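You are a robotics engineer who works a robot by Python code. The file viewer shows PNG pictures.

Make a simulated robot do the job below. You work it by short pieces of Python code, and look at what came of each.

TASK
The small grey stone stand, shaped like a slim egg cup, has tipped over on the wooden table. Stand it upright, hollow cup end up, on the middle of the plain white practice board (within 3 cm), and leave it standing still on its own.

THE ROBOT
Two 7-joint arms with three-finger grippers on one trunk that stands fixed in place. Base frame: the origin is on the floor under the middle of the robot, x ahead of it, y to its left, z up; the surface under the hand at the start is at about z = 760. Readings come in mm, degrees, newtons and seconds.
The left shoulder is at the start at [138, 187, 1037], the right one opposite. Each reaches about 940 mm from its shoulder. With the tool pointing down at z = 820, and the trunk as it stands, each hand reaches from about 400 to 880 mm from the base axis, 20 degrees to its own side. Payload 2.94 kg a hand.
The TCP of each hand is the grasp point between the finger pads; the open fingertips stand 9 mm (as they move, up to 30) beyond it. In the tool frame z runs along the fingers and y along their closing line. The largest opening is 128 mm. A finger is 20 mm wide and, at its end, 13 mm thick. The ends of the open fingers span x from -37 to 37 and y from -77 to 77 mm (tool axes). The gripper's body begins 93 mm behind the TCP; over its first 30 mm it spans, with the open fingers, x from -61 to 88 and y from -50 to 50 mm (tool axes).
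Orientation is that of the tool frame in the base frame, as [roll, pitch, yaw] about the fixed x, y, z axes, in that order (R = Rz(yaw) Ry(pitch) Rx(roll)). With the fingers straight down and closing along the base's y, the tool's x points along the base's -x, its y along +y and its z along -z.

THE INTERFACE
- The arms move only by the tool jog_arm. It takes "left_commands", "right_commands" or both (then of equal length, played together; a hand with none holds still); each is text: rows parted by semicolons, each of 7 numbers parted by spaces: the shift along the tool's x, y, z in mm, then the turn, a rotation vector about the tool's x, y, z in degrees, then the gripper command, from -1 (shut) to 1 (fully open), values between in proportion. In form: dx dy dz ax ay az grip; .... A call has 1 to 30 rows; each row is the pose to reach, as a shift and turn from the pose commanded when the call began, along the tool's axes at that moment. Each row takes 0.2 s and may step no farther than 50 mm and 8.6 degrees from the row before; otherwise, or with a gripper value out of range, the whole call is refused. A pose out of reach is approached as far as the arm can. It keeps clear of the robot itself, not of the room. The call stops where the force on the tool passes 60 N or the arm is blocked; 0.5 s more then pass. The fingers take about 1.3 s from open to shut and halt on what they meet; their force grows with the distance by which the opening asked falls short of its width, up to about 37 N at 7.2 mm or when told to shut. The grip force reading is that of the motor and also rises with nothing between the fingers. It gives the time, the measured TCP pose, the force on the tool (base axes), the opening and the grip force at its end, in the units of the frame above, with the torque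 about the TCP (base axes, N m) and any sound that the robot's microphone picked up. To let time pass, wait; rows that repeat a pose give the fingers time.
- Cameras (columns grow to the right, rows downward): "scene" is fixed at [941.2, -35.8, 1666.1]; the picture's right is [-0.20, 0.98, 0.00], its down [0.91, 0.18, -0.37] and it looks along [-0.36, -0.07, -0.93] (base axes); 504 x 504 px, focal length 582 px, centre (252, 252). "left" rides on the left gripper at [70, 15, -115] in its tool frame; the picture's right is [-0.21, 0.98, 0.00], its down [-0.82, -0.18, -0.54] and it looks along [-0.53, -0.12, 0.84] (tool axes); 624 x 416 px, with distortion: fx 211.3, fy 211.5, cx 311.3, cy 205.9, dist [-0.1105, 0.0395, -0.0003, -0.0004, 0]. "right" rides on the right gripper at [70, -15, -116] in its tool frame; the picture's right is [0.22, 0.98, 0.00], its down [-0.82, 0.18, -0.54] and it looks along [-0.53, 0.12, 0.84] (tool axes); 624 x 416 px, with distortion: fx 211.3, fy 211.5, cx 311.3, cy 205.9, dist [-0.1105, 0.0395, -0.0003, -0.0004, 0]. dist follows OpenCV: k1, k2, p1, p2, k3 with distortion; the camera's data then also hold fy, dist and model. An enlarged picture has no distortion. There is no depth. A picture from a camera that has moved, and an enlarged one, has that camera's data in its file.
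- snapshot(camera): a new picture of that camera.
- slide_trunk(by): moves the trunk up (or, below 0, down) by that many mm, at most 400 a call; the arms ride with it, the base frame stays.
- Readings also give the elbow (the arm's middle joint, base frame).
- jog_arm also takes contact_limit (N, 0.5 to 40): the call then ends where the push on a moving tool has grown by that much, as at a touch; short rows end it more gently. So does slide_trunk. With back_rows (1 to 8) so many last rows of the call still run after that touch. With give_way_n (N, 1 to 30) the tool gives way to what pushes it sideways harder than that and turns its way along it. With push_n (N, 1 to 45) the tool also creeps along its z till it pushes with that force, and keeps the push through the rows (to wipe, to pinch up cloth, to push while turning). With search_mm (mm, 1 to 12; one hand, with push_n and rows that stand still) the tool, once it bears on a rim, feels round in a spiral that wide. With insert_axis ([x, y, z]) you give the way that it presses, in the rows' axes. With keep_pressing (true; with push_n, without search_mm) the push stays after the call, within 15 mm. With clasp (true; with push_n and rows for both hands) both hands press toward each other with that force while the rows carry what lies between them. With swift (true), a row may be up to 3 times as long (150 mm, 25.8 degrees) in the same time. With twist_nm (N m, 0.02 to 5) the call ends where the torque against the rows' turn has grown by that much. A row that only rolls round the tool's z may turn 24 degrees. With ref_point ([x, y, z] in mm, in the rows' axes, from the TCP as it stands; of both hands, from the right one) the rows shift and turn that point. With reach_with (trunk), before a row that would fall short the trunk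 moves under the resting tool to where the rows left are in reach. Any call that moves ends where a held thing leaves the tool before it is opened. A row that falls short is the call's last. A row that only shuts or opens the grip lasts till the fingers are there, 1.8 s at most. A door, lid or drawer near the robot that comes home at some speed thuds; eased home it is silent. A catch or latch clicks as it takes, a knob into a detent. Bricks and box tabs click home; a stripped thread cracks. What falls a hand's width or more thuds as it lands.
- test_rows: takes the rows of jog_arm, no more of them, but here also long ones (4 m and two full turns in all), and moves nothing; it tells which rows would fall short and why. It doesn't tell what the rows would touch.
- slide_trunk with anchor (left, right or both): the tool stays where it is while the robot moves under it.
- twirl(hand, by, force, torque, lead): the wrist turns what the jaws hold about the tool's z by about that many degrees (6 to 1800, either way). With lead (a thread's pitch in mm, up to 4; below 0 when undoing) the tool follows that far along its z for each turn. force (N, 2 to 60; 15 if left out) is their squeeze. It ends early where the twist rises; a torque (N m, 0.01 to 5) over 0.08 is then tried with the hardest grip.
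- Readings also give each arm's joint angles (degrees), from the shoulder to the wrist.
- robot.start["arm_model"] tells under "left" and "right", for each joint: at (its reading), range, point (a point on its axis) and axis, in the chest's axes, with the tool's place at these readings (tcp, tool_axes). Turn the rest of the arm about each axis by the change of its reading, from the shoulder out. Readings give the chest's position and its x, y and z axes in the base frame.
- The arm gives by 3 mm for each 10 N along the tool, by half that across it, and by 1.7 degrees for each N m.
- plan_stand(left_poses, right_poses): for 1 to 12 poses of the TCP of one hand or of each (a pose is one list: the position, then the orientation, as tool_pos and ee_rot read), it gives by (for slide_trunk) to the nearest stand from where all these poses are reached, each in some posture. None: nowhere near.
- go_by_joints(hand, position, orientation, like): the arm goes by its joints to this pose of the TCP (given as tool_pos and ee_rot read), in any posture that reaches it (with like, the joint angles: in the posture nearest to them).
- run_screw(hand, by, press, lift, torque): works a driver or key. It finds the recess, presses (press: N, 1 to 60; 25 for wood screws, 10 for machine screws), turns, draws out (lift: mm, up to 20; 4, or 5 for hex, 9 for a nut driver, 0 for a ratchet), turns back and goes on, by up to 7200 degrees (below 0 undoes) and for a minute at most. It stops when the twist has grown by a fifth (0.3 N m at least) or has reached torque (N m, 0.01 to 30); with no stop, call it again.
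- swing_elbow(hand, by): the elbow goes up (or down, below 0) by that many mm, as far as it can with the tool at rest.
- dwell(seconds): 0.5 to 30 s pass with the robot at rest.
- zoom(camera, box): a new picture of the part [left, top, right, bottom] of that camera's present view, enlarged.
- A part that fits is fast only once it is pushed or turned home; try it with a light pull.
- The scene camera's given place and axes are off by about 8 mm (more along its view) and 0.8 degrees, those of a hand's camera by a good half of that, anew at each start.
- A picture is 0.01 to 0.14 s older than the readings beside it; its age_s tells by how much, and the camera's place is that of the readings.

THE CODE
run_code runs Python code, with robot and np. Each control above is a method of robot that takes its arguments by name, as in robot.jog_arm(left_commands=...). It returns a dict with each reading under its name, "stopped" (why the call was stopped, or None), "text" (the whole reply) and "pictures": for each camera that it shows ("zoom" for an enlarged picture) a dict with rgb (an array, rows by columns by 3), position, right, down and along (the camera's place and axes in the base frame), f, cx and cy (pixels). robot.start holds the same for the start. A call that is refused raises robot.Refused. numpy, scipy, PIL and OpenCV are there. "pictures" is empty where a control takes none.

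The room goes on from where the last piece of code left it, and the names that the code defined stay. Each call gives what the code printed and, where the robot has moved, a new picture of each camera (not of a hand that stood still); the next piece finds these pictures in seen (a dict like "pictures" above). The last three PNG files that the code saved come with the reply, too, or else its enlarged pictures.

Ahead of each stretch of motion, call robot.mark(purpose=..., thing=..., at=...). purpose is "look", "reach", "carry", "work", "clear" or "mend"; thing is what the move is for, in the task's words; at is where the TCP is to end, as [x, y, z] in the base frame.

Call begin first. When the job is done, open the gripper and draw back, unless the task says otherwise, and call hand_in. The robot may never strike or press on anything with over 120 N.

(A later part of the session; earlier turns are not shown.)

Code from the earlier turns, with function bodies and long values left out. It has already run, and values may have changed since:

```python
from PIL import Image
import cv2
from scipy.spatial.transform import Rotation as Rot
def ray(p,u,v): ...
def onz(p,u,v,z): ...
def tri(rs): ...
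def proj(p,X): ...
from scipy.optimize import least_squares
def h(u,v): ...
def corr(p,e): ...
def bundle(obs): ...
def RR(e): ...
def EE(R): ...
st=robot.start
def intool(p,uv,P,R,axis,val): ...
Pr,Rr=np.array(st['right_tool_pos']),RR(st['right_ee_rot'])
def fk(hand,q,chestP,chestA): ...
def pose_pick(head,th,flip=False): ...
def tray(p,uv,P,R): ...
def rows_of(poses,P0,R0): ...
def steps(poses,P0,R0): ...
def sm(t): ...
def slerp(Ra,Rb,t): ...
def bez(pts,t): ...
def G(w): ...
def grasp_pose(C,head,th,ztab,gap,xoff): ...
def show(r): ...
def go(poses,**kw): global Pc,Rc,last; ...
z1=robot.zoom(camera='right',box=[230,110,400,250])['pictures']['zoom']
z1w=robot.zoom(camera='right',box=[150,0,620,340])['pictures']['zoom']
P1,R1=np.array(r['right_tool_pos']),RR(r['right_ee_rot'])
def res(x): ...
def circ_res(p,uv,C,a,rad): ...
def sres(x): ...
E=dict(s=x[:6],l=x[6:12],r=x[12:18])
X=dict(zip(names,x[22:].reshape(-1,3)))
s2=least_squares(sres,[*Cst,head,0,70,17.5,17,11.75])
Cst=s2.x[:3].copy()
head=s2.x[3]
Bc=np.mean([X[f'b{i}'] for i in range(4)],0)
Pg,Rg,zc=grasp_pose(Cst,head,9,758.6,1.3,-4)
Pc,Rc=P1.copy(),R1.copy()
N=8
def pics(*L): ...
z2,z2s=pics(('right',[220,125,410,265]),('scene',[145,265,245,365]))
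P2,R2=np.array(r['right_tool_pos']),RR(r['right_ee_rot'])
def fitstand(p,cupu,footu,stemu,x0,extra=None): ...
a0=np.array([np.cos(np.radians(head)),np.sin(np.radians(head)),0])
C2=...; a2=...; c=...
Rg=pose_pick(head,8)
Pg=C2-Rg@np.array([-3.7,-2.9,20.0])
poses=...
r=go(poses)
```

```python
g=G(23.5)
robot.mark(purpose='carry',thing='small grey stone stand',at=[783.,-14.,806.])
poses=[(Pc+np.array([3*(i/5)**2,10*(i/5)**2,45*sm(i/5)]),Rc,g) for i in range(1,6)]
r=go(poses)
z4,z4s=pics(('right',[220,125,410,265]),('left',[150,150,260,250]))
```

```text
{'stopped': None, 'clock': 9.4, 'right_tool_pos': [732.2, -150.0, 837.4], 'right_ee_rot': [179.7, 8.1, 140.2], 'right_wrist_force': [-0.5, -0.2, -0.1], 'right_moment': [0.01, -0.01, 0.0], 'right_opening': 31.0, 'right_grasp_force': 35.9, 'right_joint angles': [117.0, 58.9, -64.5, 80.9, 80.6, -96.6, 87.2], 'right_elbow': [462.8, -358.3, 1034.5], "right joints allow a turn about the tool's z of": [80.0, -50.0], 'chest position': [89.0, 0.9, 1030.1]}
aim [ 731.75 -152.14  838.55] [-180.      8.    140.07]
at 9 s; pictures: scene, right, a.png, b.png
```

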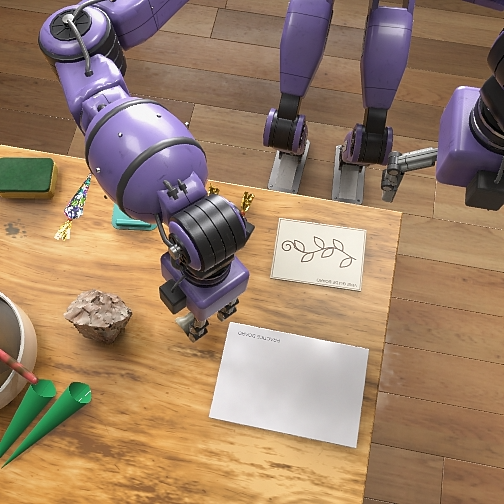

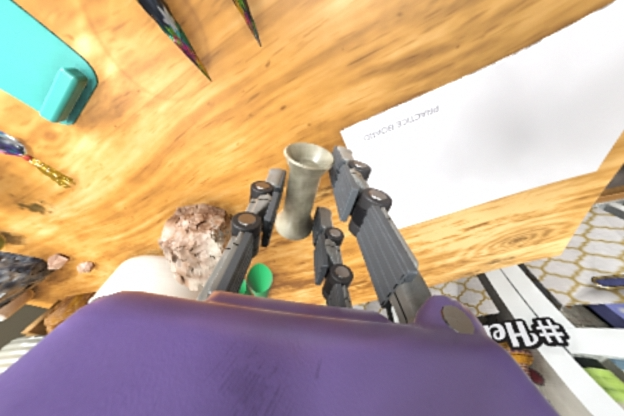

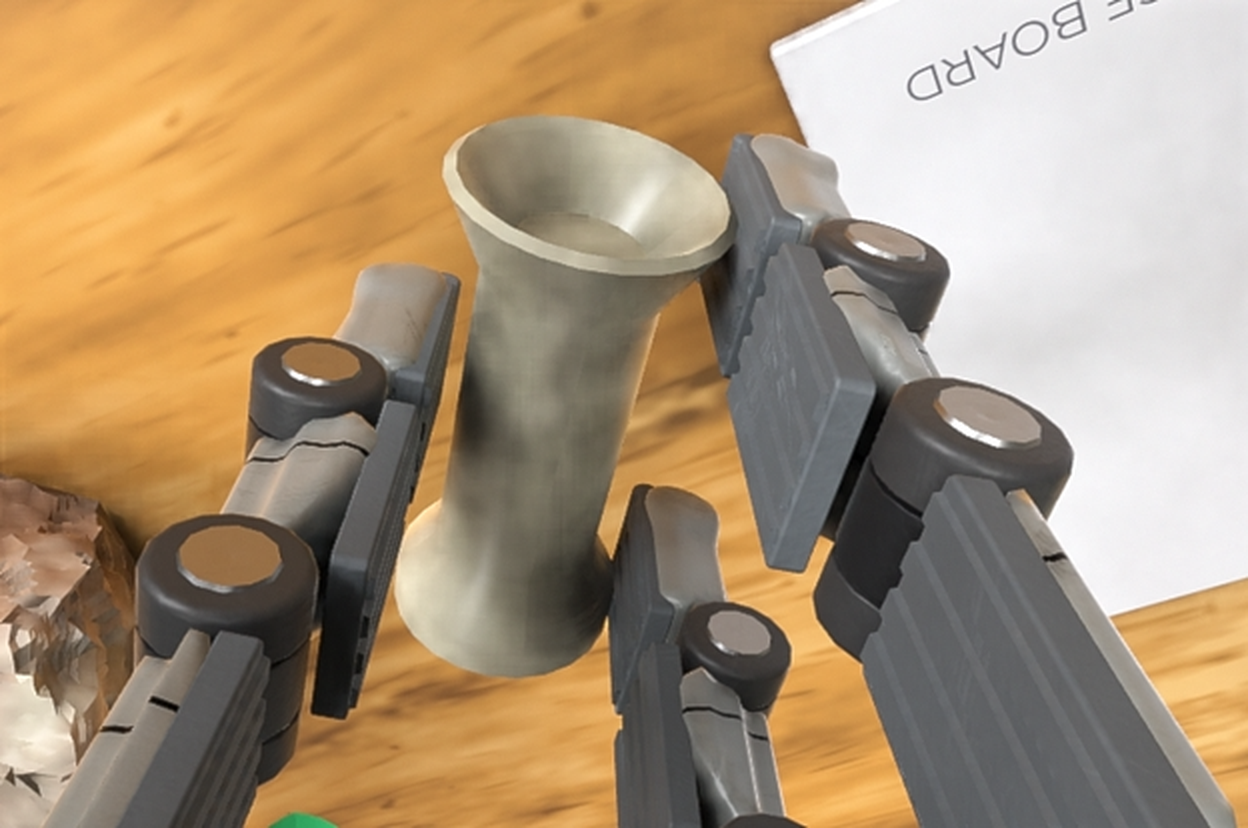

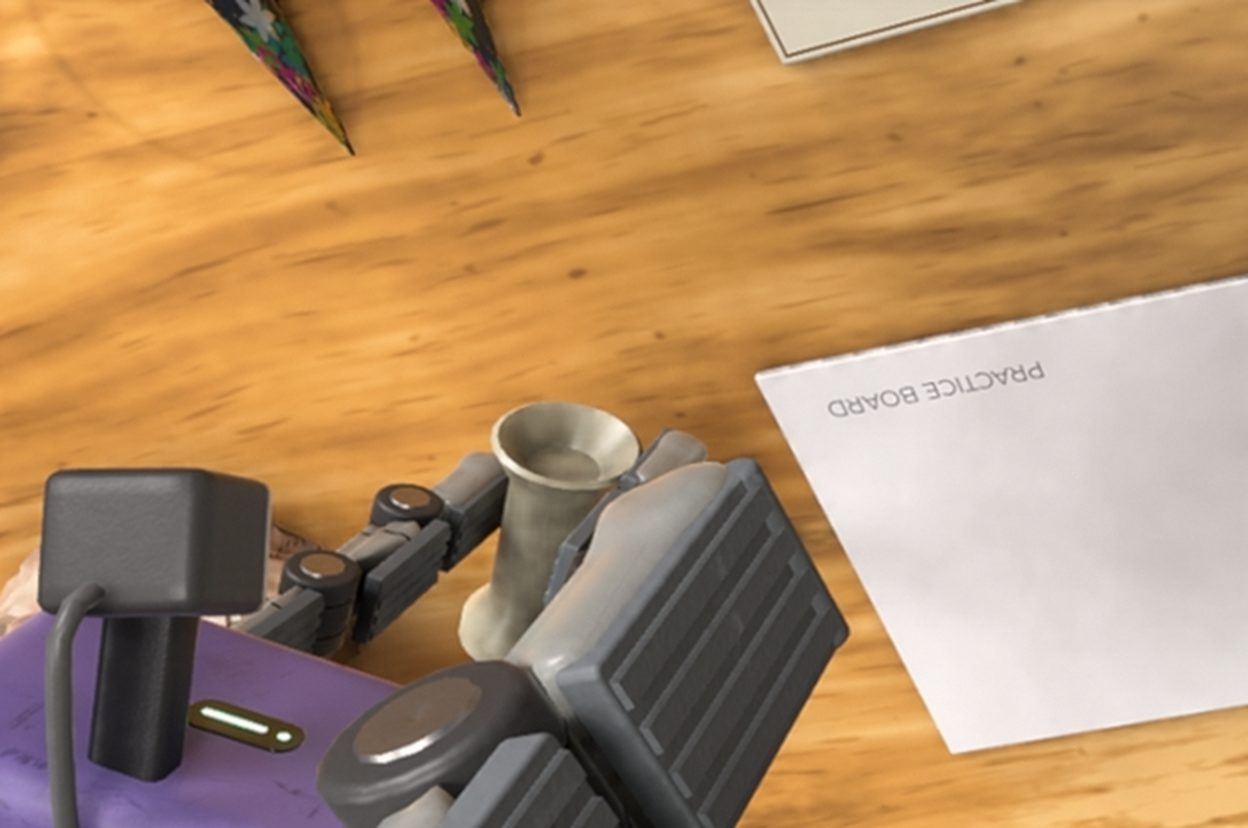

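```python
P4,R4=np.array(r['right_tool_pos']),RR(r['right_ee_rot'])
C4,a4,c=fitstand(corr(z4,E['r']),[(442,170),(460,137),(530,115),(615,124),(682,158),(733,219),(723,251),(695,270),(597,275),(502,241)],[(396,590),(410,630),(460,667),(517,676),(570,662),(602,627)],[(478,280),(444,490),(657,325),(599,525)],[*(C2+[3,10,44]),*a0])
Ct,at=R4.T@(C4-P4),R4.T@a4;Ft=Ct+at*34.9
print(Ct,at,np.degrees(np.arcsin(at[1:])),Ft,c)
def place_pose(hd,phi,zb=762.5):
    R=pose_pick(hd,90-phi,True);lean=np.arccos(-(R@at)[2])
    return np.r_[Bc[:2],zb+17*np.sin(lean)]-R@Ft,R,np.degrees(lean)
for phi in (9,10,11,12,13,14):
    Pp,Rp,ln=place_pose(25,phi);print(phi,Pp,ln,'box',Pp+Rp@[-61,-5,-99],'finger',(Pp+Rp@[-37,20,30])[2],'wrist',Pp+Rp@[0,0,-238])
q0=np.array(r['right_joint angles']);cP=np.array(r['chest position']);cA=r['chest axes']
rng=np.array(st['arm_model']['right']['range'])
def ik(P,R,q,ez=None):
    def f(x):
        p,Rm,pts=fk('right',x,cP,cA)
        return np.r_[p-P,5*np.degrees(Rot.from_matrix(R.T@Rm).as_rotvec()),0.03*(x-q),0 if ez is None else 0.05*(pts[3][2]-ez)]
    return least_squares(f,np.clip(q,rng[:,0]+.1,rng[:,1]-.1),bounds=(rng[:,0],rng[:,1])).x
def carry(hd,phi=12.5,N=26,up=45):
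    Pp,Rp,_=place_pose(hd,phi)
    def tr(t,k=.2): # trapezoid
        v=1/(1-k)
        return v*t*t/(2*k) if t<k else (1-v*(1-t)**2/(2*k) if t>1-k else v*(t-k/2))
    return [(bez([Pc,Pc+[25,40,35],Pp+[0,-15,up+60],Pp+[0,0,up]],tr(i/N)),slerp(Rc,Rp,tr(i/N)),g) for i in range(1,N+1)]
for hd in (20,35,50):
    ps_=carry(hd);print(hd,steps(ps_,Pc,Rc),robot.test_rows(right_commands=rows_of(ps_+[(ps_[-1][0]-[0,0,45],ps_[-1][1],g)],Pc,Rc)))
    q=q0.copy()
    for i,(P,R,_) in enumerate(ps_):
        q=ik(P,R,q)
        if i%3==1: pts=fk('right',q,cP,cA)[2];print(i,q.round(),pts[3].round(),pts[5].round(),(P+R@[80,-15,-120]).round())
```

```text
[-4.56 -2.11 20.34] [-0.99  0.02  0.17] [1.05 9.65] [-38.96  -1.48  26.2 ] 8.190767617970543
9 [784.22 -12.2  805.45] 1.2347657970554857 box [684.84 -53.03 760.69] finger 764.2111480051494 wrist [ 571.18 -111.55  842.68]
10 [784.9  -11.89 805.75] 1.1040482959414646 box [684.82 -53.03 762.87] finger 764.1012197494541 wrist [ 572.47 -110.94  847.08]
11 [785.58 -11.57 806.25] 1.70674415869716 box [684.84 -53.03 765.26] finger 764.208448946036 wrist [ 573.84 -110.3   851.67]
12 [786.27 -11.25 806.82] 2.5703706888206255 box [684.9  -53.   767.74] finger 764.3926053736543 wrist [ 575.28 -109.63  856.3 ]
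13 [786.96 -10.92 807.4 ] 3.507194334993364 box [684.98 -52.96 770.23] finger 764.5979225046734 wrist [ 576.79 -108.93  860.94]
14 [787.65 -10.6  807.97] 4.471442199634405 box [685.11 -52.9  772.73] finger 764.8107516637351 wrist [ 578.36 -108.2   865.55]
20 (np.float64(9.90070878951911), np.float64(6.584850343639578)) {'stopped': None, 'text': 'every row is in reach', 'every row is in reach': '', 'pictures': {}}
1 [117.  60. -64.  81.  82. -96.  89.] [ 460. -361. 1032.] [ 707. -135. 1077.] [ 651. -101.  949.]
4 [114.  61. -59.  81.  85. -91.  97.] [ 454. -372. 1027.] [ 707. -157. 1085.] [662. -93. 965.]
7 [110.  63. -54.  84.  88. -82. 111.] [ 443. -390. 1015.] [ 698. -180. 1087.] [677. -81. 985.]
10 [105.  65. -49.  89.  87. -70. 127.] [ 430. -407.  998.] [ 679. -191. 1074.] [688. -69. 999.]
13 [ 99.  66. -46.  96.  80. -57. 148.] [ 417. -419.  976.] [ 653. -188. 1047.] [ 695.  -57. 1006.]
16 [ 89.  60. -36. 102.  60. -51. 172.] [ 408. -411.  918.] [ 624. -169. 1010.] [ 697.  -46. 1002.]
19 [ 72.  30.  -8. 106.  32. -64. 172.] [ 372. -288.  760.] [ 595. -137.  963.] [695. -37. 988.]
22 [ 67.   9.   2. 107.  13. -59. 172.] [ 323. -178.  707.] [ 574. -102.  919.] [689. -31. 966.]
25 [ 65.   2.   5. 107.   8. -56. 172.] [ 304. -142.  699.] [568. -89. 904.] [687. -30. 956.]
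35 (np.float64(9.768939812569682), np.float64(6.102777613472501)) {'stopped': None, 'text': 'every row is in reach', 'every row is in reach': '', 'pictures': {}}
1 [117.  59. -64.  81.  82. -96.  88.] [ 461. -360. 1032.] [ 708. -135. 1077.] [ 651. -101.  950.]
4 [115.  60. -60.  79.  86. -92.  95.] [ 457. -368. 1028.] [ 713. -157. 1086.] [664. -95. 967.]
7 [111.  62. -54.  80.  91. -84. 105.] [ 449. -381. 1016.] [ 713. -184. 1089.] [681. -86. 988.]
10 [107.  63. -49.  83.  93. -74. 118.] [ 438. -395.  999.] [ 702. -201. 1078.] [ 695.  -78. 1004.]
13 [101.  64. -45.  88.  92. -61. 132.] [ 425. -409.  977.] [ 684. -206. 1053.] [ 704.  -71. 1010.]
16 [ 94.  64. -43.  94.  84. -46. 151.] [ 411. -419.  950.] [ 659. -199. 1015.] [ 708.  -65. 1006.]
19 [ 81.  55. -29.  99.  62. -42. 172.] [ 394. -399.  869.] [ 631. -180.  968.] [706. -61. 990.]
22 [ 69.  30.  -7. 102.  41. -50. 172.] [ 354. -299.  748.] [ 606. -156.  921.] [701. -59. 967.]
25 [ 66.  24.  -3. 103.  36. -50. 172.] [ 338. -266.  725.] [ 598. -147.  904.] [698. -59. 956.]
50 (np.float64(9.706026712778186), np.float64(5.647975204870161)) {'stopped': None, 'text': 'every row is in reach', 'every row is in reach': '', 'pictures': {}}
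1 [117.  59. -64.  81.  82. -96.  88.] [ 461. -360. 1033.] [ 709. -135. 1077.] [ 651. -101.  950.]
4 [115.  60. -60.  78.  87. -93.  93.] [ 459. -363. 1028.] [ 719. -157. 1087.] [666. -97. 968.]
7 [113.  60. -54.  75.  93. -87. 100.] [ 455. -370. 1018.] [ 728. -185. 1091.] [686. -90. 991.]
10 [108.  61. -49.  75.  98. -79. 109.] [ 449. -379. 1001.] [ 727. -206. 1081.] [ 703.  -85. 1007.]
13 [103.  61. -45.  78. 101. -68. 119.] [ 438. -391.  978.] [ 717. -219. 1057.] [ 715.  -82. 1014.]
16 [ 96.  61. -41.  83. 101. -55. 130.] [ 424. -403.  950.] [ 700. -221. 1020.] [ 722.  -80. 1010.]
19 [ 89.  61. -39.  89.  97. -39. 142.] [ 407. -411.  917.] [ 675. -214.  971.] [723. -80. 992.]
22 [ 83.  59. -39.  93.  87. -24. 158.] [ 392. -414.  888.] [ 651. -201.  922.] [719. -82. 967.]
25 [ 80.  58. -38.  94.  80. -20. 166.] [ 386. -412.  874.] [ 642. -195.  904.] [716. -83. 956.]
at 9 s; pictures: scene
```

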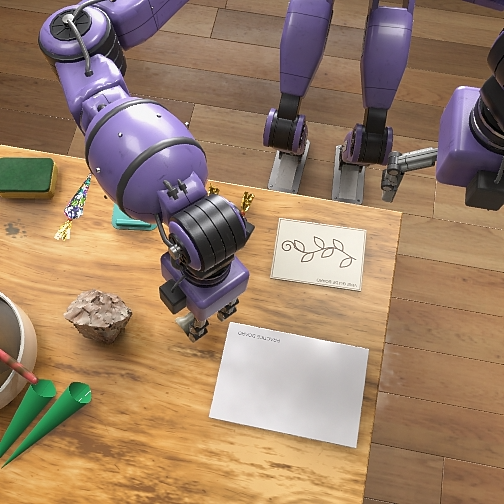

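```python
# check how well the model predicts the elbow on the move already made
q=np.array(st['right_joint angles'])
for i in range(1,15):
    q=ik(bez([Pr,Pr+[120,110,-20],P1+[0,0,80],P1],sm(i/14)),slerp(Rr,R1,sm(i/12)),q)
print('pred',q.round(1),'real [118.1, 61.0, -64.2, 81.1, 82.1, -97.8, 85.7]')
for hd in (55,58,62,66):
    ps_=carry(hd);Pp,Rp,_=place_pose(hd,12.5)
    dn=[(Pp+[0,0,k],Rp,g) for k in (30,15,0)]
    print(hd,robot.test_rows(right_commands=rows_of(ps_+dn,Pc,Rc))['text'])
    q=q0.copy()
    for i,(P,R,_) in enumerate(ps_+dn):
        q=ik(P,R,q)
        if i in (13,19,22,25,28): pts=fk('right',q,cP,cA)[2];print(' ',i,q.round(),pts[3].round(),pts[4].round(),pts[5].round())
    for ez in (930,960,990):
        qq=q.copy()
        for k in range(6): qq=ik(Pp+[0,0,45],Rp,qq,ez)
        tp=np.array([fk('right',q0+(qq-q0)*t,cP,cA)[0] for t in np.linspace(0,1,5)])
        print('   like',ez,qq.round(),tp.round().tolist())
```

```text
pred [ 114.4   59.6  -57.9   81.2   78.5 -101.1   85.2] real [118.1, 61.0, -64.2, 81.1, 82.1, -97.8, 85.7]
55 every row is in reach
  13 [104.  60. -45.  75. 103. -71. 115.] [ 443. -383.  980.] [ 548. -348. 1000.] [ 729. -221. 1058.]
  19 [ 89.  59. -37.  85. 104. -43. 133.] [ 413. -403.  915.] [ 515. -360.  926.] [ 692. -223.  972.]
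  22 [ 83.  58. -37.  89. 101. -29. 142.] [ 395. -407.  883.] [ 496. -359.  887.] [ 668. -213.  922.]
  25 [ 81.  57. -37.  90. 100. -24. 145.] [ 389. -407.  872.] [ 489. -357.  874.] [ 660. -208.  904.]
  28 [ 77.  53. -35.  87. 103. -24. 136.] [ 380. -396.  843.] [ 482. -349.  838.] [ 660. -208.  859.]
   like 930 [ 91.  64. -55.  90. 122. -14. 133.] [[734.0, -149.0, 839.0], [736.0, -76.0, 804.0], [743.0, -20.0, 805.0], [762.0, 3.0, 828.0], [793.0, -17.0, 852.0]]
   like 960 [ 97.  67. -65.  91. 146.  -9. 113.] [[734.0, -149.0, 839.0], [722.0, -65.0, 807.0], [721.0, -3.0, 817.0], [747.0, 16.0, 843.0], [793.0, -17.0, 852.0]]
   like 990 [100.  68. -70.  91. 164.  -8.  97.] [[734.0, -149.0, 839.0], [710.0, -56.0, 810.0], [705.0, 11.0, 829.0], [738.0, 26.0, 858.0], [793.0, -17.0, 852.0]]
58 every row is in reach
  13 [104.  59. -45.  73. 104. -73. 113.] [ 447. -378.  980.] [ 552. -345. 1001.] [ 736. -223. 1059.]
  19 [ 90.  58. -37.  82. 108. -47. 128.] [ 416. -398.  914.] [ 521. -358.  925.] [ 702. -227.  973.]
  22 [ 83.  56. -35.  86. 107. -33. 135.] [ 398. -401.  879.] [ 501. -357.  884.] [ 679. -219.  922.]
  25 [ 81.  55. -34.  87. 106. -29. 136.] [ 391. -401.  867.] [ 494. -355.  869.] [ 671. -215.  904.]
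  28 [ 77.  52. -33.  84. 108. -29. 129.] [ 382. -389.  839.] [ 486. -347.  834.] [ 671. -215.  859.]
   like 930 [ 91.  64. -55.  88. 133. -18. 121.] [[734.0, -149.0, 839.0], [728.0, -73.0, 805.0], [732.0, -15.0, 809.0], [754.0, 7.0, 833.0], [794.0, -18.0, 852.0]]
   like 960 [ 97.  66. -65.  88. 155. -14. 104.] [[734.0, -149.0, 839.0], [716.0, -64.0, 808.0], [713.0, -2.0, 820.0], [742.0, 17.0, 847.0], [794.0, -18.0, 852.0]]
   like 990 [100.  67. -69.  88. 164. -14.  96.] [[734.0, -149.0, 839.0], [710.0, -60.0, 809.0], [705.0, 4.0, 826.0], [737.0, 21.0, 854.0], [794.0, -18.0, 852.0]]
62 every row is in reach
  13 [105.  58. -45.  70. 105. -75. 110.] [ 451. -371.  982.] [ 557. -341. 1002.] [ 745. -224. 1060.]
  19 [ 91.  57. -36.  78. 111. -51. 123.] [ 423. -389.  914.] [ 528. -355.  925.] [ 716. -233.  973.]
  22 [ 84.  55. -33.  82. 112. -39. 127.] [ 404. -392.  877.] [ 509. -354.  882.] [ 694. -227.  923.]
  25 [ 81.  53. -32.  83. 113. -35. 128.] [ 396. -391.  863.] [ 501. -352.  866.] [ 686. -224.  904.]
  28 [ 78.  50. -31.  80. 114. -35. 121.] [ 388. -380.  837.] [ 494. -344.  832.] [ 686. -224.  859.]
   like 930 [ 92.  63. -54.  83. 142. -24. 111.] [[734.0, -149.0, 839.0], [723.0, -73.0, 806.0], [724.0, -15.0, 811.0], [749.0, 7.0, 836.0], [795.0, -18.0, 852.0]]
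   like 960 [ 98.  66. -65.  84. 160. -21.  98.] [[734.0, -149.0, 839.0], [712.0, -67.0, 808.0], [709.0, -6.0, 819.0], [740.0, 13.0, 846.0], [795.0, -18.0, 852.0]]
   like 990 [100.  66. -68.  84. 164. -21.  95.] [[734.0, -149.0, 839.0], [710.0, -66.0, 808.0], [705.0, -4.0, 822.0], [737.0, 15.0, 849.0], [795.0, -18.0, 852.0]]
66 every row is in reach
  13 [107.  57. -45.  67. 106. -78. 107.] [ 456. -363.  984.] [ 563. -336. 1003.] [ 754. -225. 1061.]
  19 [ 92.  55. -36.  74. 114. -56. 118.] [ 429. -379.  915.] [ 537. -350.  926.] [ 730. -237.  974.]
  22 [ 85.  53. -32.  77. 117. -45. 121.] [ 410. -382.  876.] [ 517. -350.  881.] [ 709. -233.  923.]
  25 [ 82.  52. -31.  79. 117. -41. 121.] [ 403. -382.  862.] [ 509. -348.  865.] [ 701. -231.  904.]
  28 [ 79.  49. -30.  75. 118. -41. 115.] [ 395. -371.  838.] [ 503. -341.  833.] [ 701. -231.  859.]
   like 930 [ 93.  62. -54.  79. 146. -30. 105.] [[734.0, -149.0, 839.0], [720.0, -75.0, 806.0], [721.0, -18.0, 812.0], [747.0, 4.0, 836.0], [796.0, -19.0, 852.0]]
   like 960 [ 99.  64. -66.  79. 162. -28.  95.] [[734.0, -149.0, 839.0], [711.0, -72.0, 807.0], [707.0, -12.0, 817.0], [739.0, 9.0, 844.0], [796.0, -19.0, 852.0]]
   like 990 [100.  65. -67.  79. 164. -28.  93.] [[734.0, -149.0, 839.0], [709.0, -71.0, 808.0], [706.0, -11.0, 818.0], [738.0, 9.0, 845.0], [796.0, -19.0, 852.0]]
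at 9 s; pictures: scene
```

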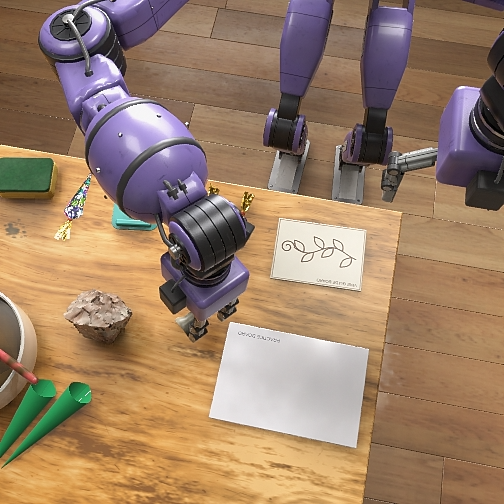

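```python
HD=60
Pp,Rp,_=place_pose(HD,12.5)
Pup=Pp+[0,0,35]
Pm=np.array([778,-85,885.]);Rm=slerp(Rc,Rp,0.6)
N=14
def tr(t,k=.2):
    v=1/(1-k)
    return v*t*t/(2*k) if t<k else (1-v*(1-t)**2/(2*k) if t>1-k else v*(t-k/2))
poses=[(bez([Pc,Pc+[18,25,40],Pm],tr(i/N)),slerp(Rc,Rm,tr(i/N)),g) for i in range(1,N+1)]
print(steps(poses,Pc,Rc))
robot.mark(purpose='carry',thing='small grey stone stand',at=[float(v) for v in Pp])
r=go(poses)
q0=np.array(r['right_joint angles']);cP=np.array(r['chest position']);cA=r['chest axes']
qq=np.array([92,63,-54,85,138,-21,116.])
for k in range(6): qq=ik(Pup,Rp,qq,930)
path=[fk('right',q0+(qq-q0)*t,cP,cA) for t in np.linspace(0,1,9)]
low=min((p+R@v)[2] for p,R,_ in path for v in ([-61,0,-99],[-37,0,44],[-42,0,9]))
print(qq.round(),[p[0].round().tolist() for p in path],low)
if not r['stopped'] and low>785 and abs(r['right_opening']-31)<1:
    r=robot.go_by_joints(hand='right',position=[float(v) for v in Pup],orientation=[float(v) for v in EE(Rp)],like=[float(v) for v in qq]);show(r)
    Pc,Rc=Pup.copy(),Rp.copy()
z5,z5l,z5s=pics(('right',[220,125,410,265]),('left',[70,110,350,290]),('scene',[200,290,330,420]))
```

```text
(np.float64(8.69545189120863), np.float64(5.977369292070115))
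{'stopped': None, 'clock': 12.6, 'right_tool_pos': [779.2, -83.7, 884.6], 'right_ee_rot': [158.9, -42.2, 105.6], 'right_wrist_force': [0.1, -0.7, -0.2], 'right_moment': [0.03, 0.0, -0.03], 'right_opening': 26.2, 'right_grasp_force': 8.9, 'right_joint angles': [102.5, 60.6, -43.7, 71.7, 108.3, -70.7, 111.2], 'right_elbow': [439.3, -390.5, 976.2], "right joints allow a turn about the tool's z of": [60.0, -280.0], 'chest position': [87.6, -0.4, 1030.5]}
aim [778. -85. 885.] [158.83 -42.24 105.64]
[ 92.  63. -56.  85. 143. -20. 111.] [[779.0, -84.0, 884.0], [779.0, -66.0, 881.0], [780.0, -50.0, 879.0], [781.0, -37.0, 876.0], [782.0, -27.0, 873.0], [784.0, -20.0, 868.0], [787.0, -16.0, 862.0], [791.0, -16.0, 853.0], [794.0, -18.0, 842.0]] 796.4644681600638
at 13 s; pictures: scene, right, a.png, b.png, c.png
```

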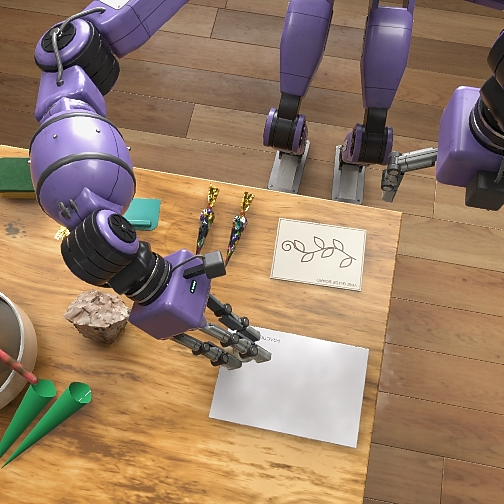

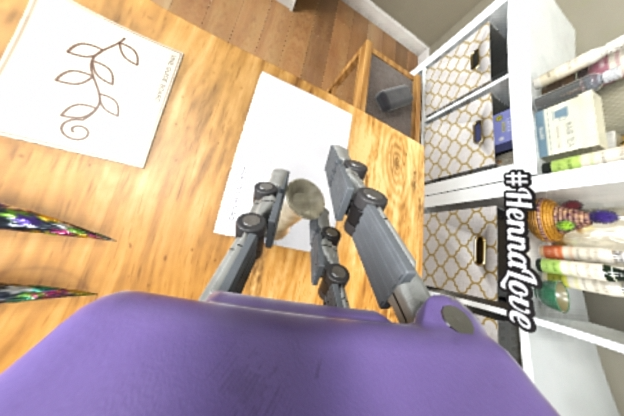

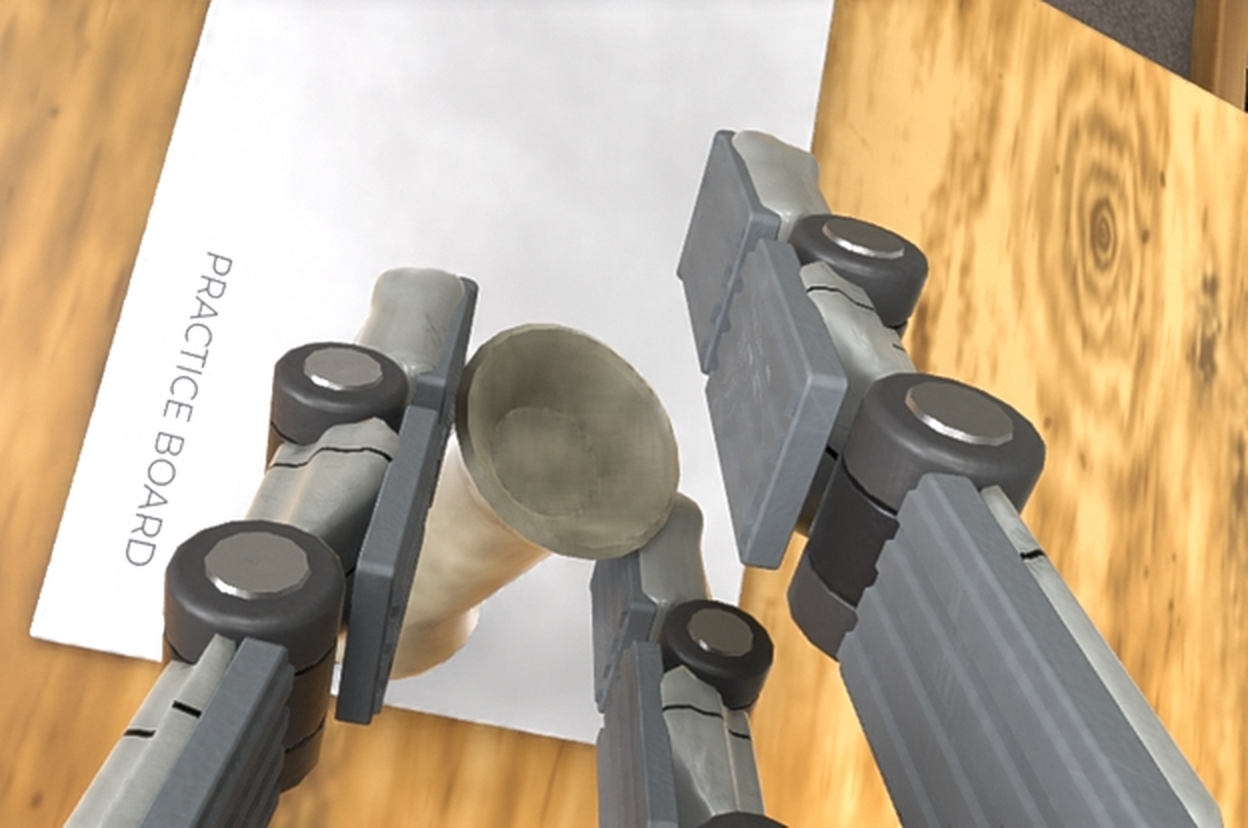

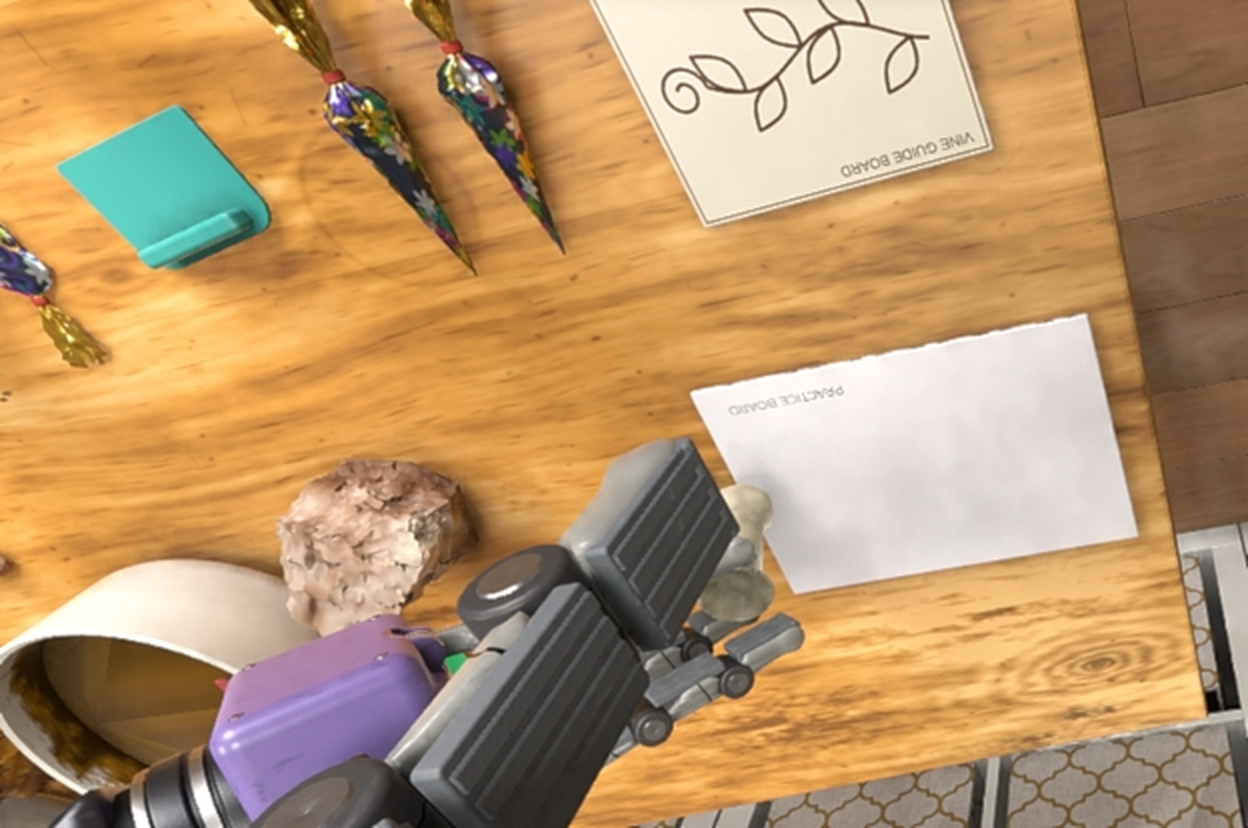

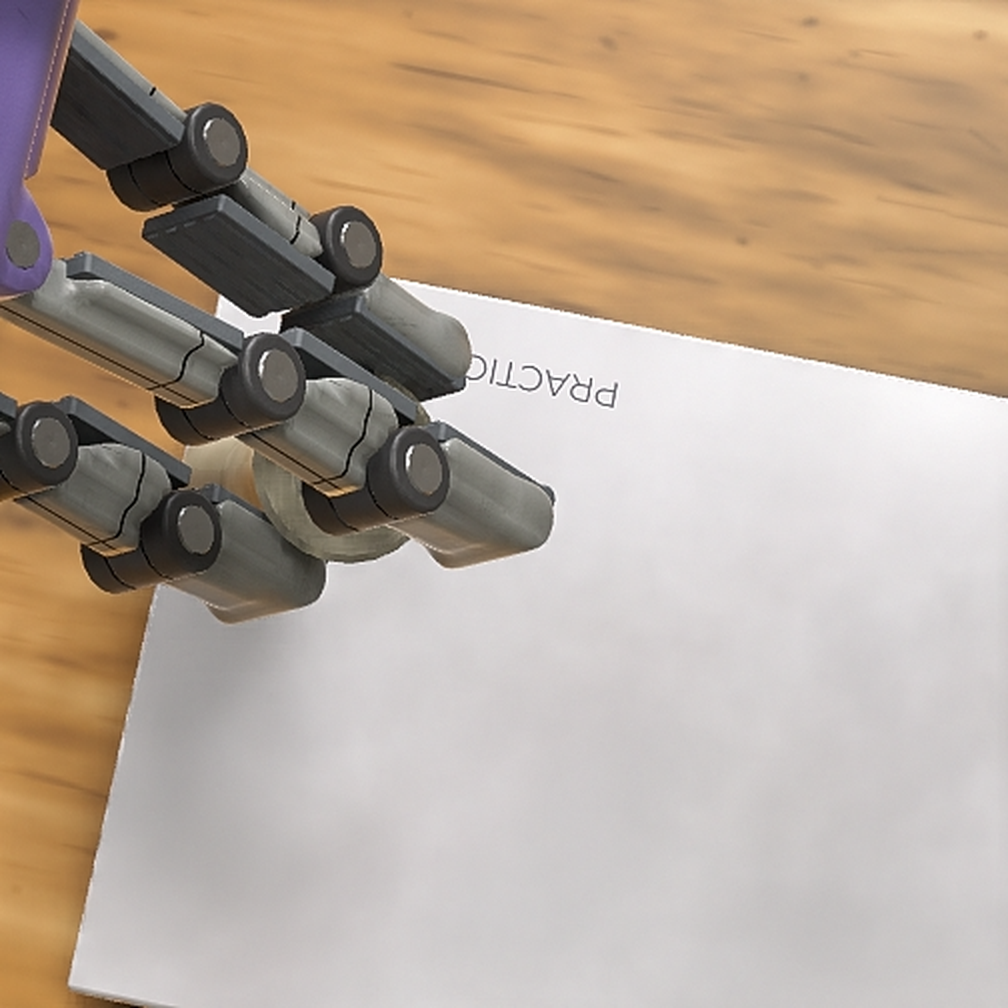

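```python
P5,R5=np.array(r['right_tool_pos']),RR(r['right_ee_rot'])
cupu=[(456,410),(470,358),(505,331),(545,323),(600,341),(650,388),(675,440),(679,485),(662,530),(630,553),(595,558),(545,546),(495,510),(466,462)]
footu=[(395,680),(430,670),(460,651),(475,628)]
stemu=[(540,560),(480,603)]
for a_ in ([-.7,-.3,.6],):
    C5,a5,c=fitstand(corr(z5,E['r']),cupu,footu,stemu,[*(P5+R5@[-35,-10,30]),*(R5@a_)])
    print(C5,a5,c,'tool',R5.T@(C5-P5),R5.T@a5,'cup',R5.T@(C5-a5*35-P5),'foot',C5+a5*35,'lean',np.degrees(np.arccos(-a5[2])))
print('gravity in tool',R5.T@[0,0,-1])
z6,z6l,z6s=pics(('right',[255,165,355,250]),('left',[205,215,265,270]),('scene',[210,325,270,385]))
def overlay(p,C,a,name):
    im=cv2.resize(p['rgb'],None,fx=2,fy=2,interpolation=cv2.INTER_LANCZOS4)
    u=np.cross(a,[0.3,0.5,.1]);u/=np.linalg.norm(u);v=np.cross(a,u);t=np.linspace(0,2*np.pi,40)
    for s_,rad in ((-34.9,17.5),(34.9,16.95),(20,11.35)):
        for q in proj(p,C+a*s_+rad*(np.outer(np.cos(t),u)+np.outer(np.sin(t),v))):
            cv2.circle(im,tuple(int(round(w*2+.5)) for w in q),2,(255,0,0),-1)
    Image.fromarray(im).save(name)
overlay(corr(z6,E['r']),C5,a5,'a.png');overlay(corr(z6l,E['l']),C5,a5,'b.png');overlay(corr(z6s,E['s']),C5,a5,'c.png')
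```

```text
[785.19 -82.25 833.3 ] [-0.06 -0.27 -0.96] 5.543678096743148 tool [-34.62  -7.89  37.54] [-0.83 -0.32  0.47] cup [-5.68  3.15 21.24] foot [783.22 -91.68 799.65] lean 15.973172902860702
gravity in tool [-0.67 -0.27  0.69]
at 13 s; pictures: a.png, b.png, c.png
```

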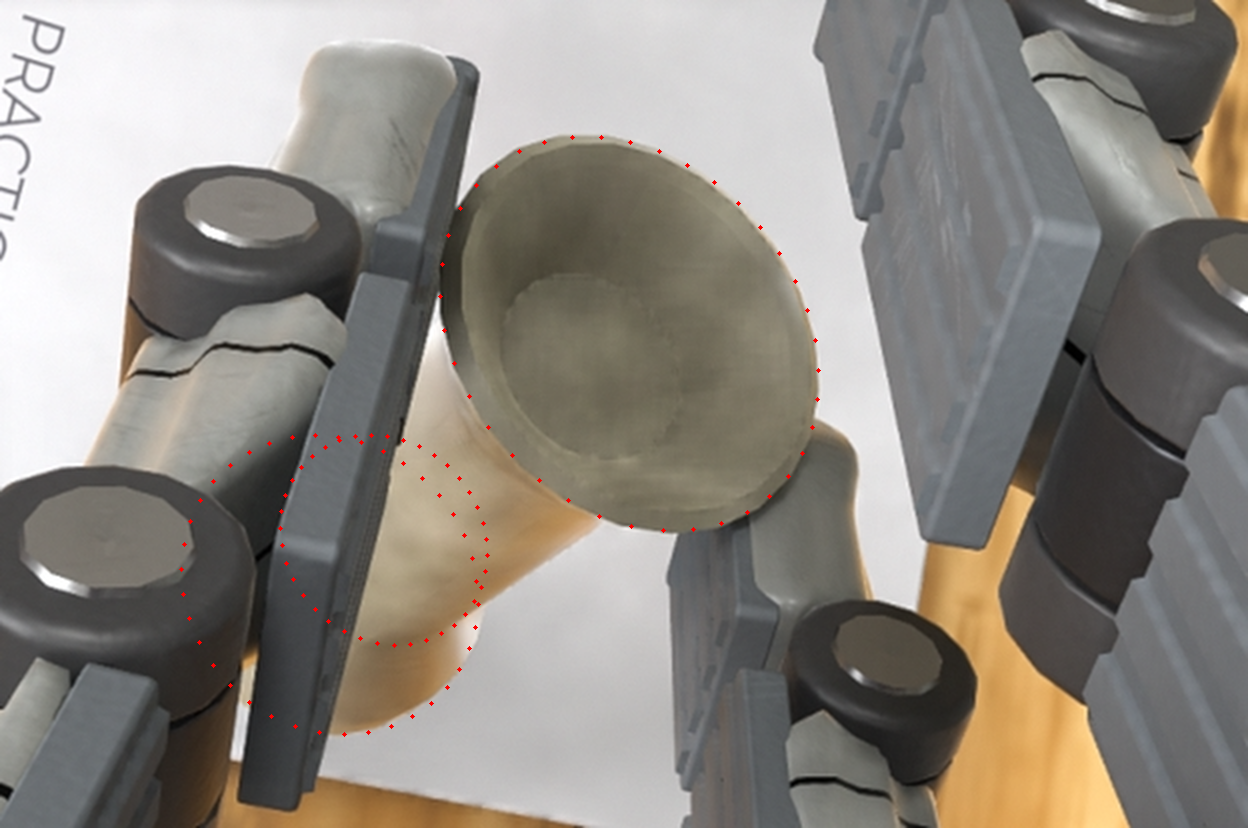

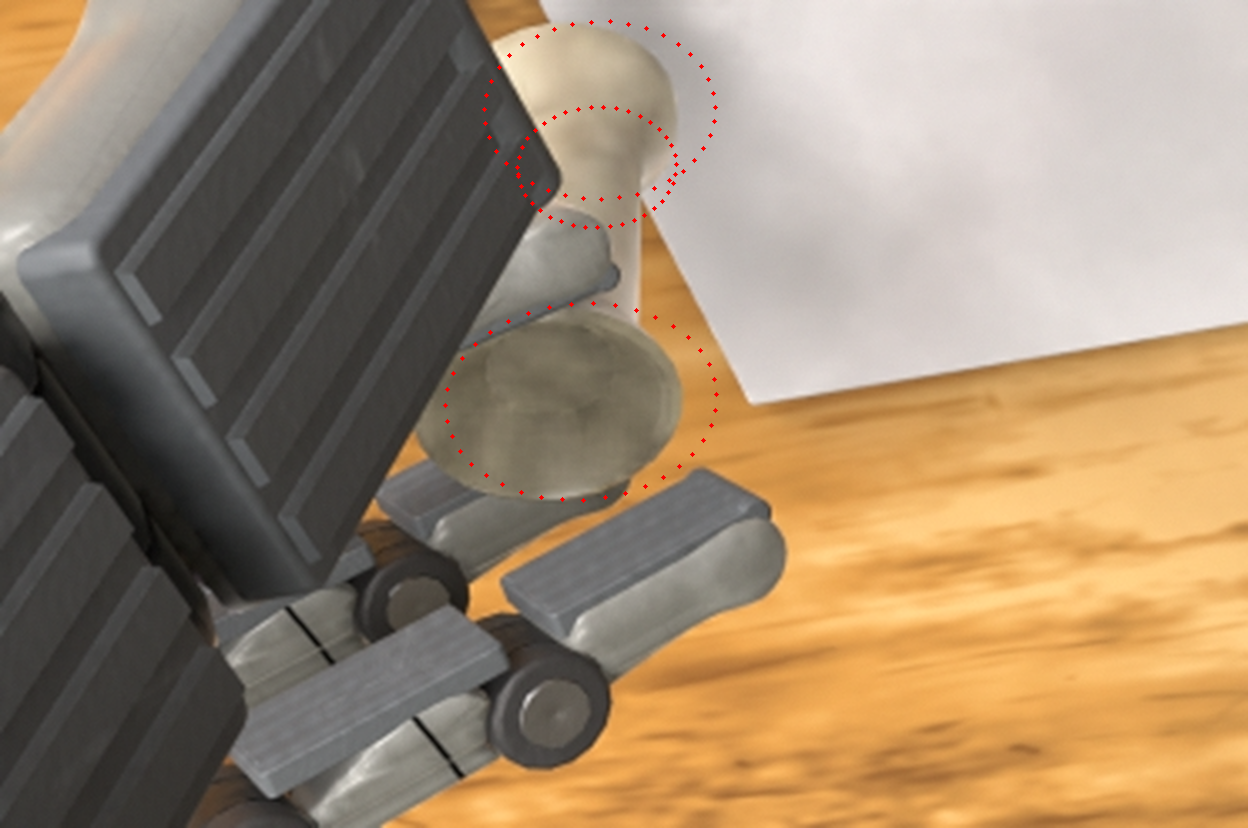

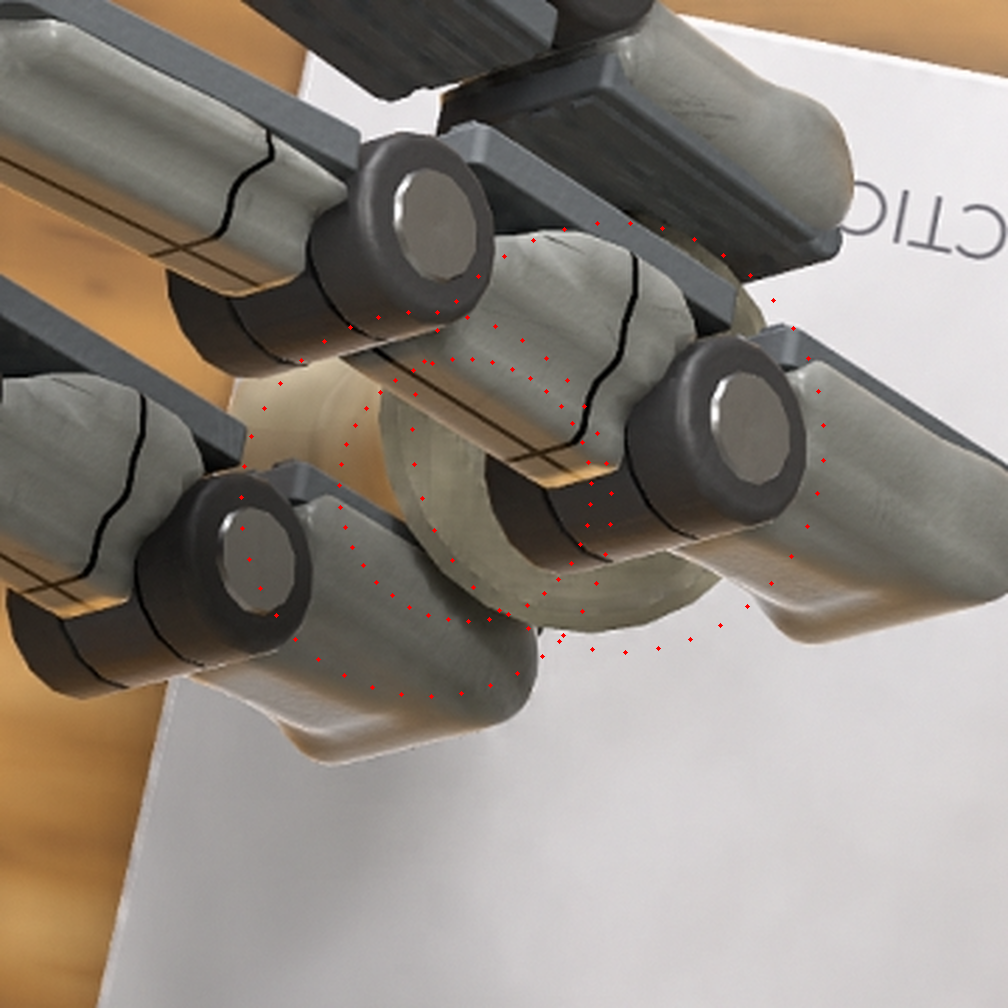

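```python
at=R5.T@a5;Ft=R5.T@(C5+a5*34.9-P5)+[0,0,-2]
v=np.cross(a5,[0,0,-1.]);Rn=Rot.from_rotvec(v/np.linalg.norm(v)*np.arccos(-a5[2])).as_matrix()@R5
F0_=P5+R5@Ft;F1=np.r_[Bc[:2],762.3+9]
Pc,Rc=P5.copy(),R5.copy()
N=11;poses=[]
for i in range(1,N+1):
    R=slerp(R5,Rn,sm(i/8));F=bez([F0_,F0_+[3,15,-22],F1+[-4,-20,3],F1],sm(i/N));poses.append((F-R@Ft,R,g))
q=q0.copy()
for P,R,_ in poses:q=ik(P,R,q)
el=fk('right',q,cP,cA)[2][3]
t=robot.test_rows(right_commands=rows_of(poses,Pc,Rc))['text'];print(q.round(),el,t,steps(poses,Pc,Rc))
if el[2]>870 and 'every' in t:
    robot.mark(purpose='carry',thing='small grey stone stand',at=[float(v) for v in poses[-1][0]-[0,0,9]])
    r=go(poses)
    z7,z7l,z7s=pics(('right',[255,165,355,250]),('left',[230,190,300,260]),('scene',[250,335,330,415]))
```

```text
[ 95.  52. -38.  69. 114. -59. 103.] [ 440.05 -361.28  916.63] every row is in reach (np.float64(12.129293907999648), np.float64(2.932574712634581))
{'stopped': None, 'clock': 15.0, 'right_tool_pos': [793.6, -16.8, 854.6], 'right_ee_rot': [145.7, -55.5, 115.8], 'right_wrist_force': [-0.3, 0.3, -0.5], 'right_moment': [-0.02, 0.0, 0.01], 'right_opening': 26.2, 'right_grasp_force': 8.8, 'right_joint angles': [94.5, 51.9, -37.4, 69.1, 113.0, -59.5, 102.9], 'right_elbow': [439.1, -360.3, 914.1], "right joints allow a turn about the tool's z of": [90.0, -270.0], 'chest position': [87.8, -0.3, 1030.5]}
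aim [793.1  -15.95 853.87] [145.9  -55.77 115.5 ]
at 15 s; pictures: scene, right, a.png, b.png, c.png
```

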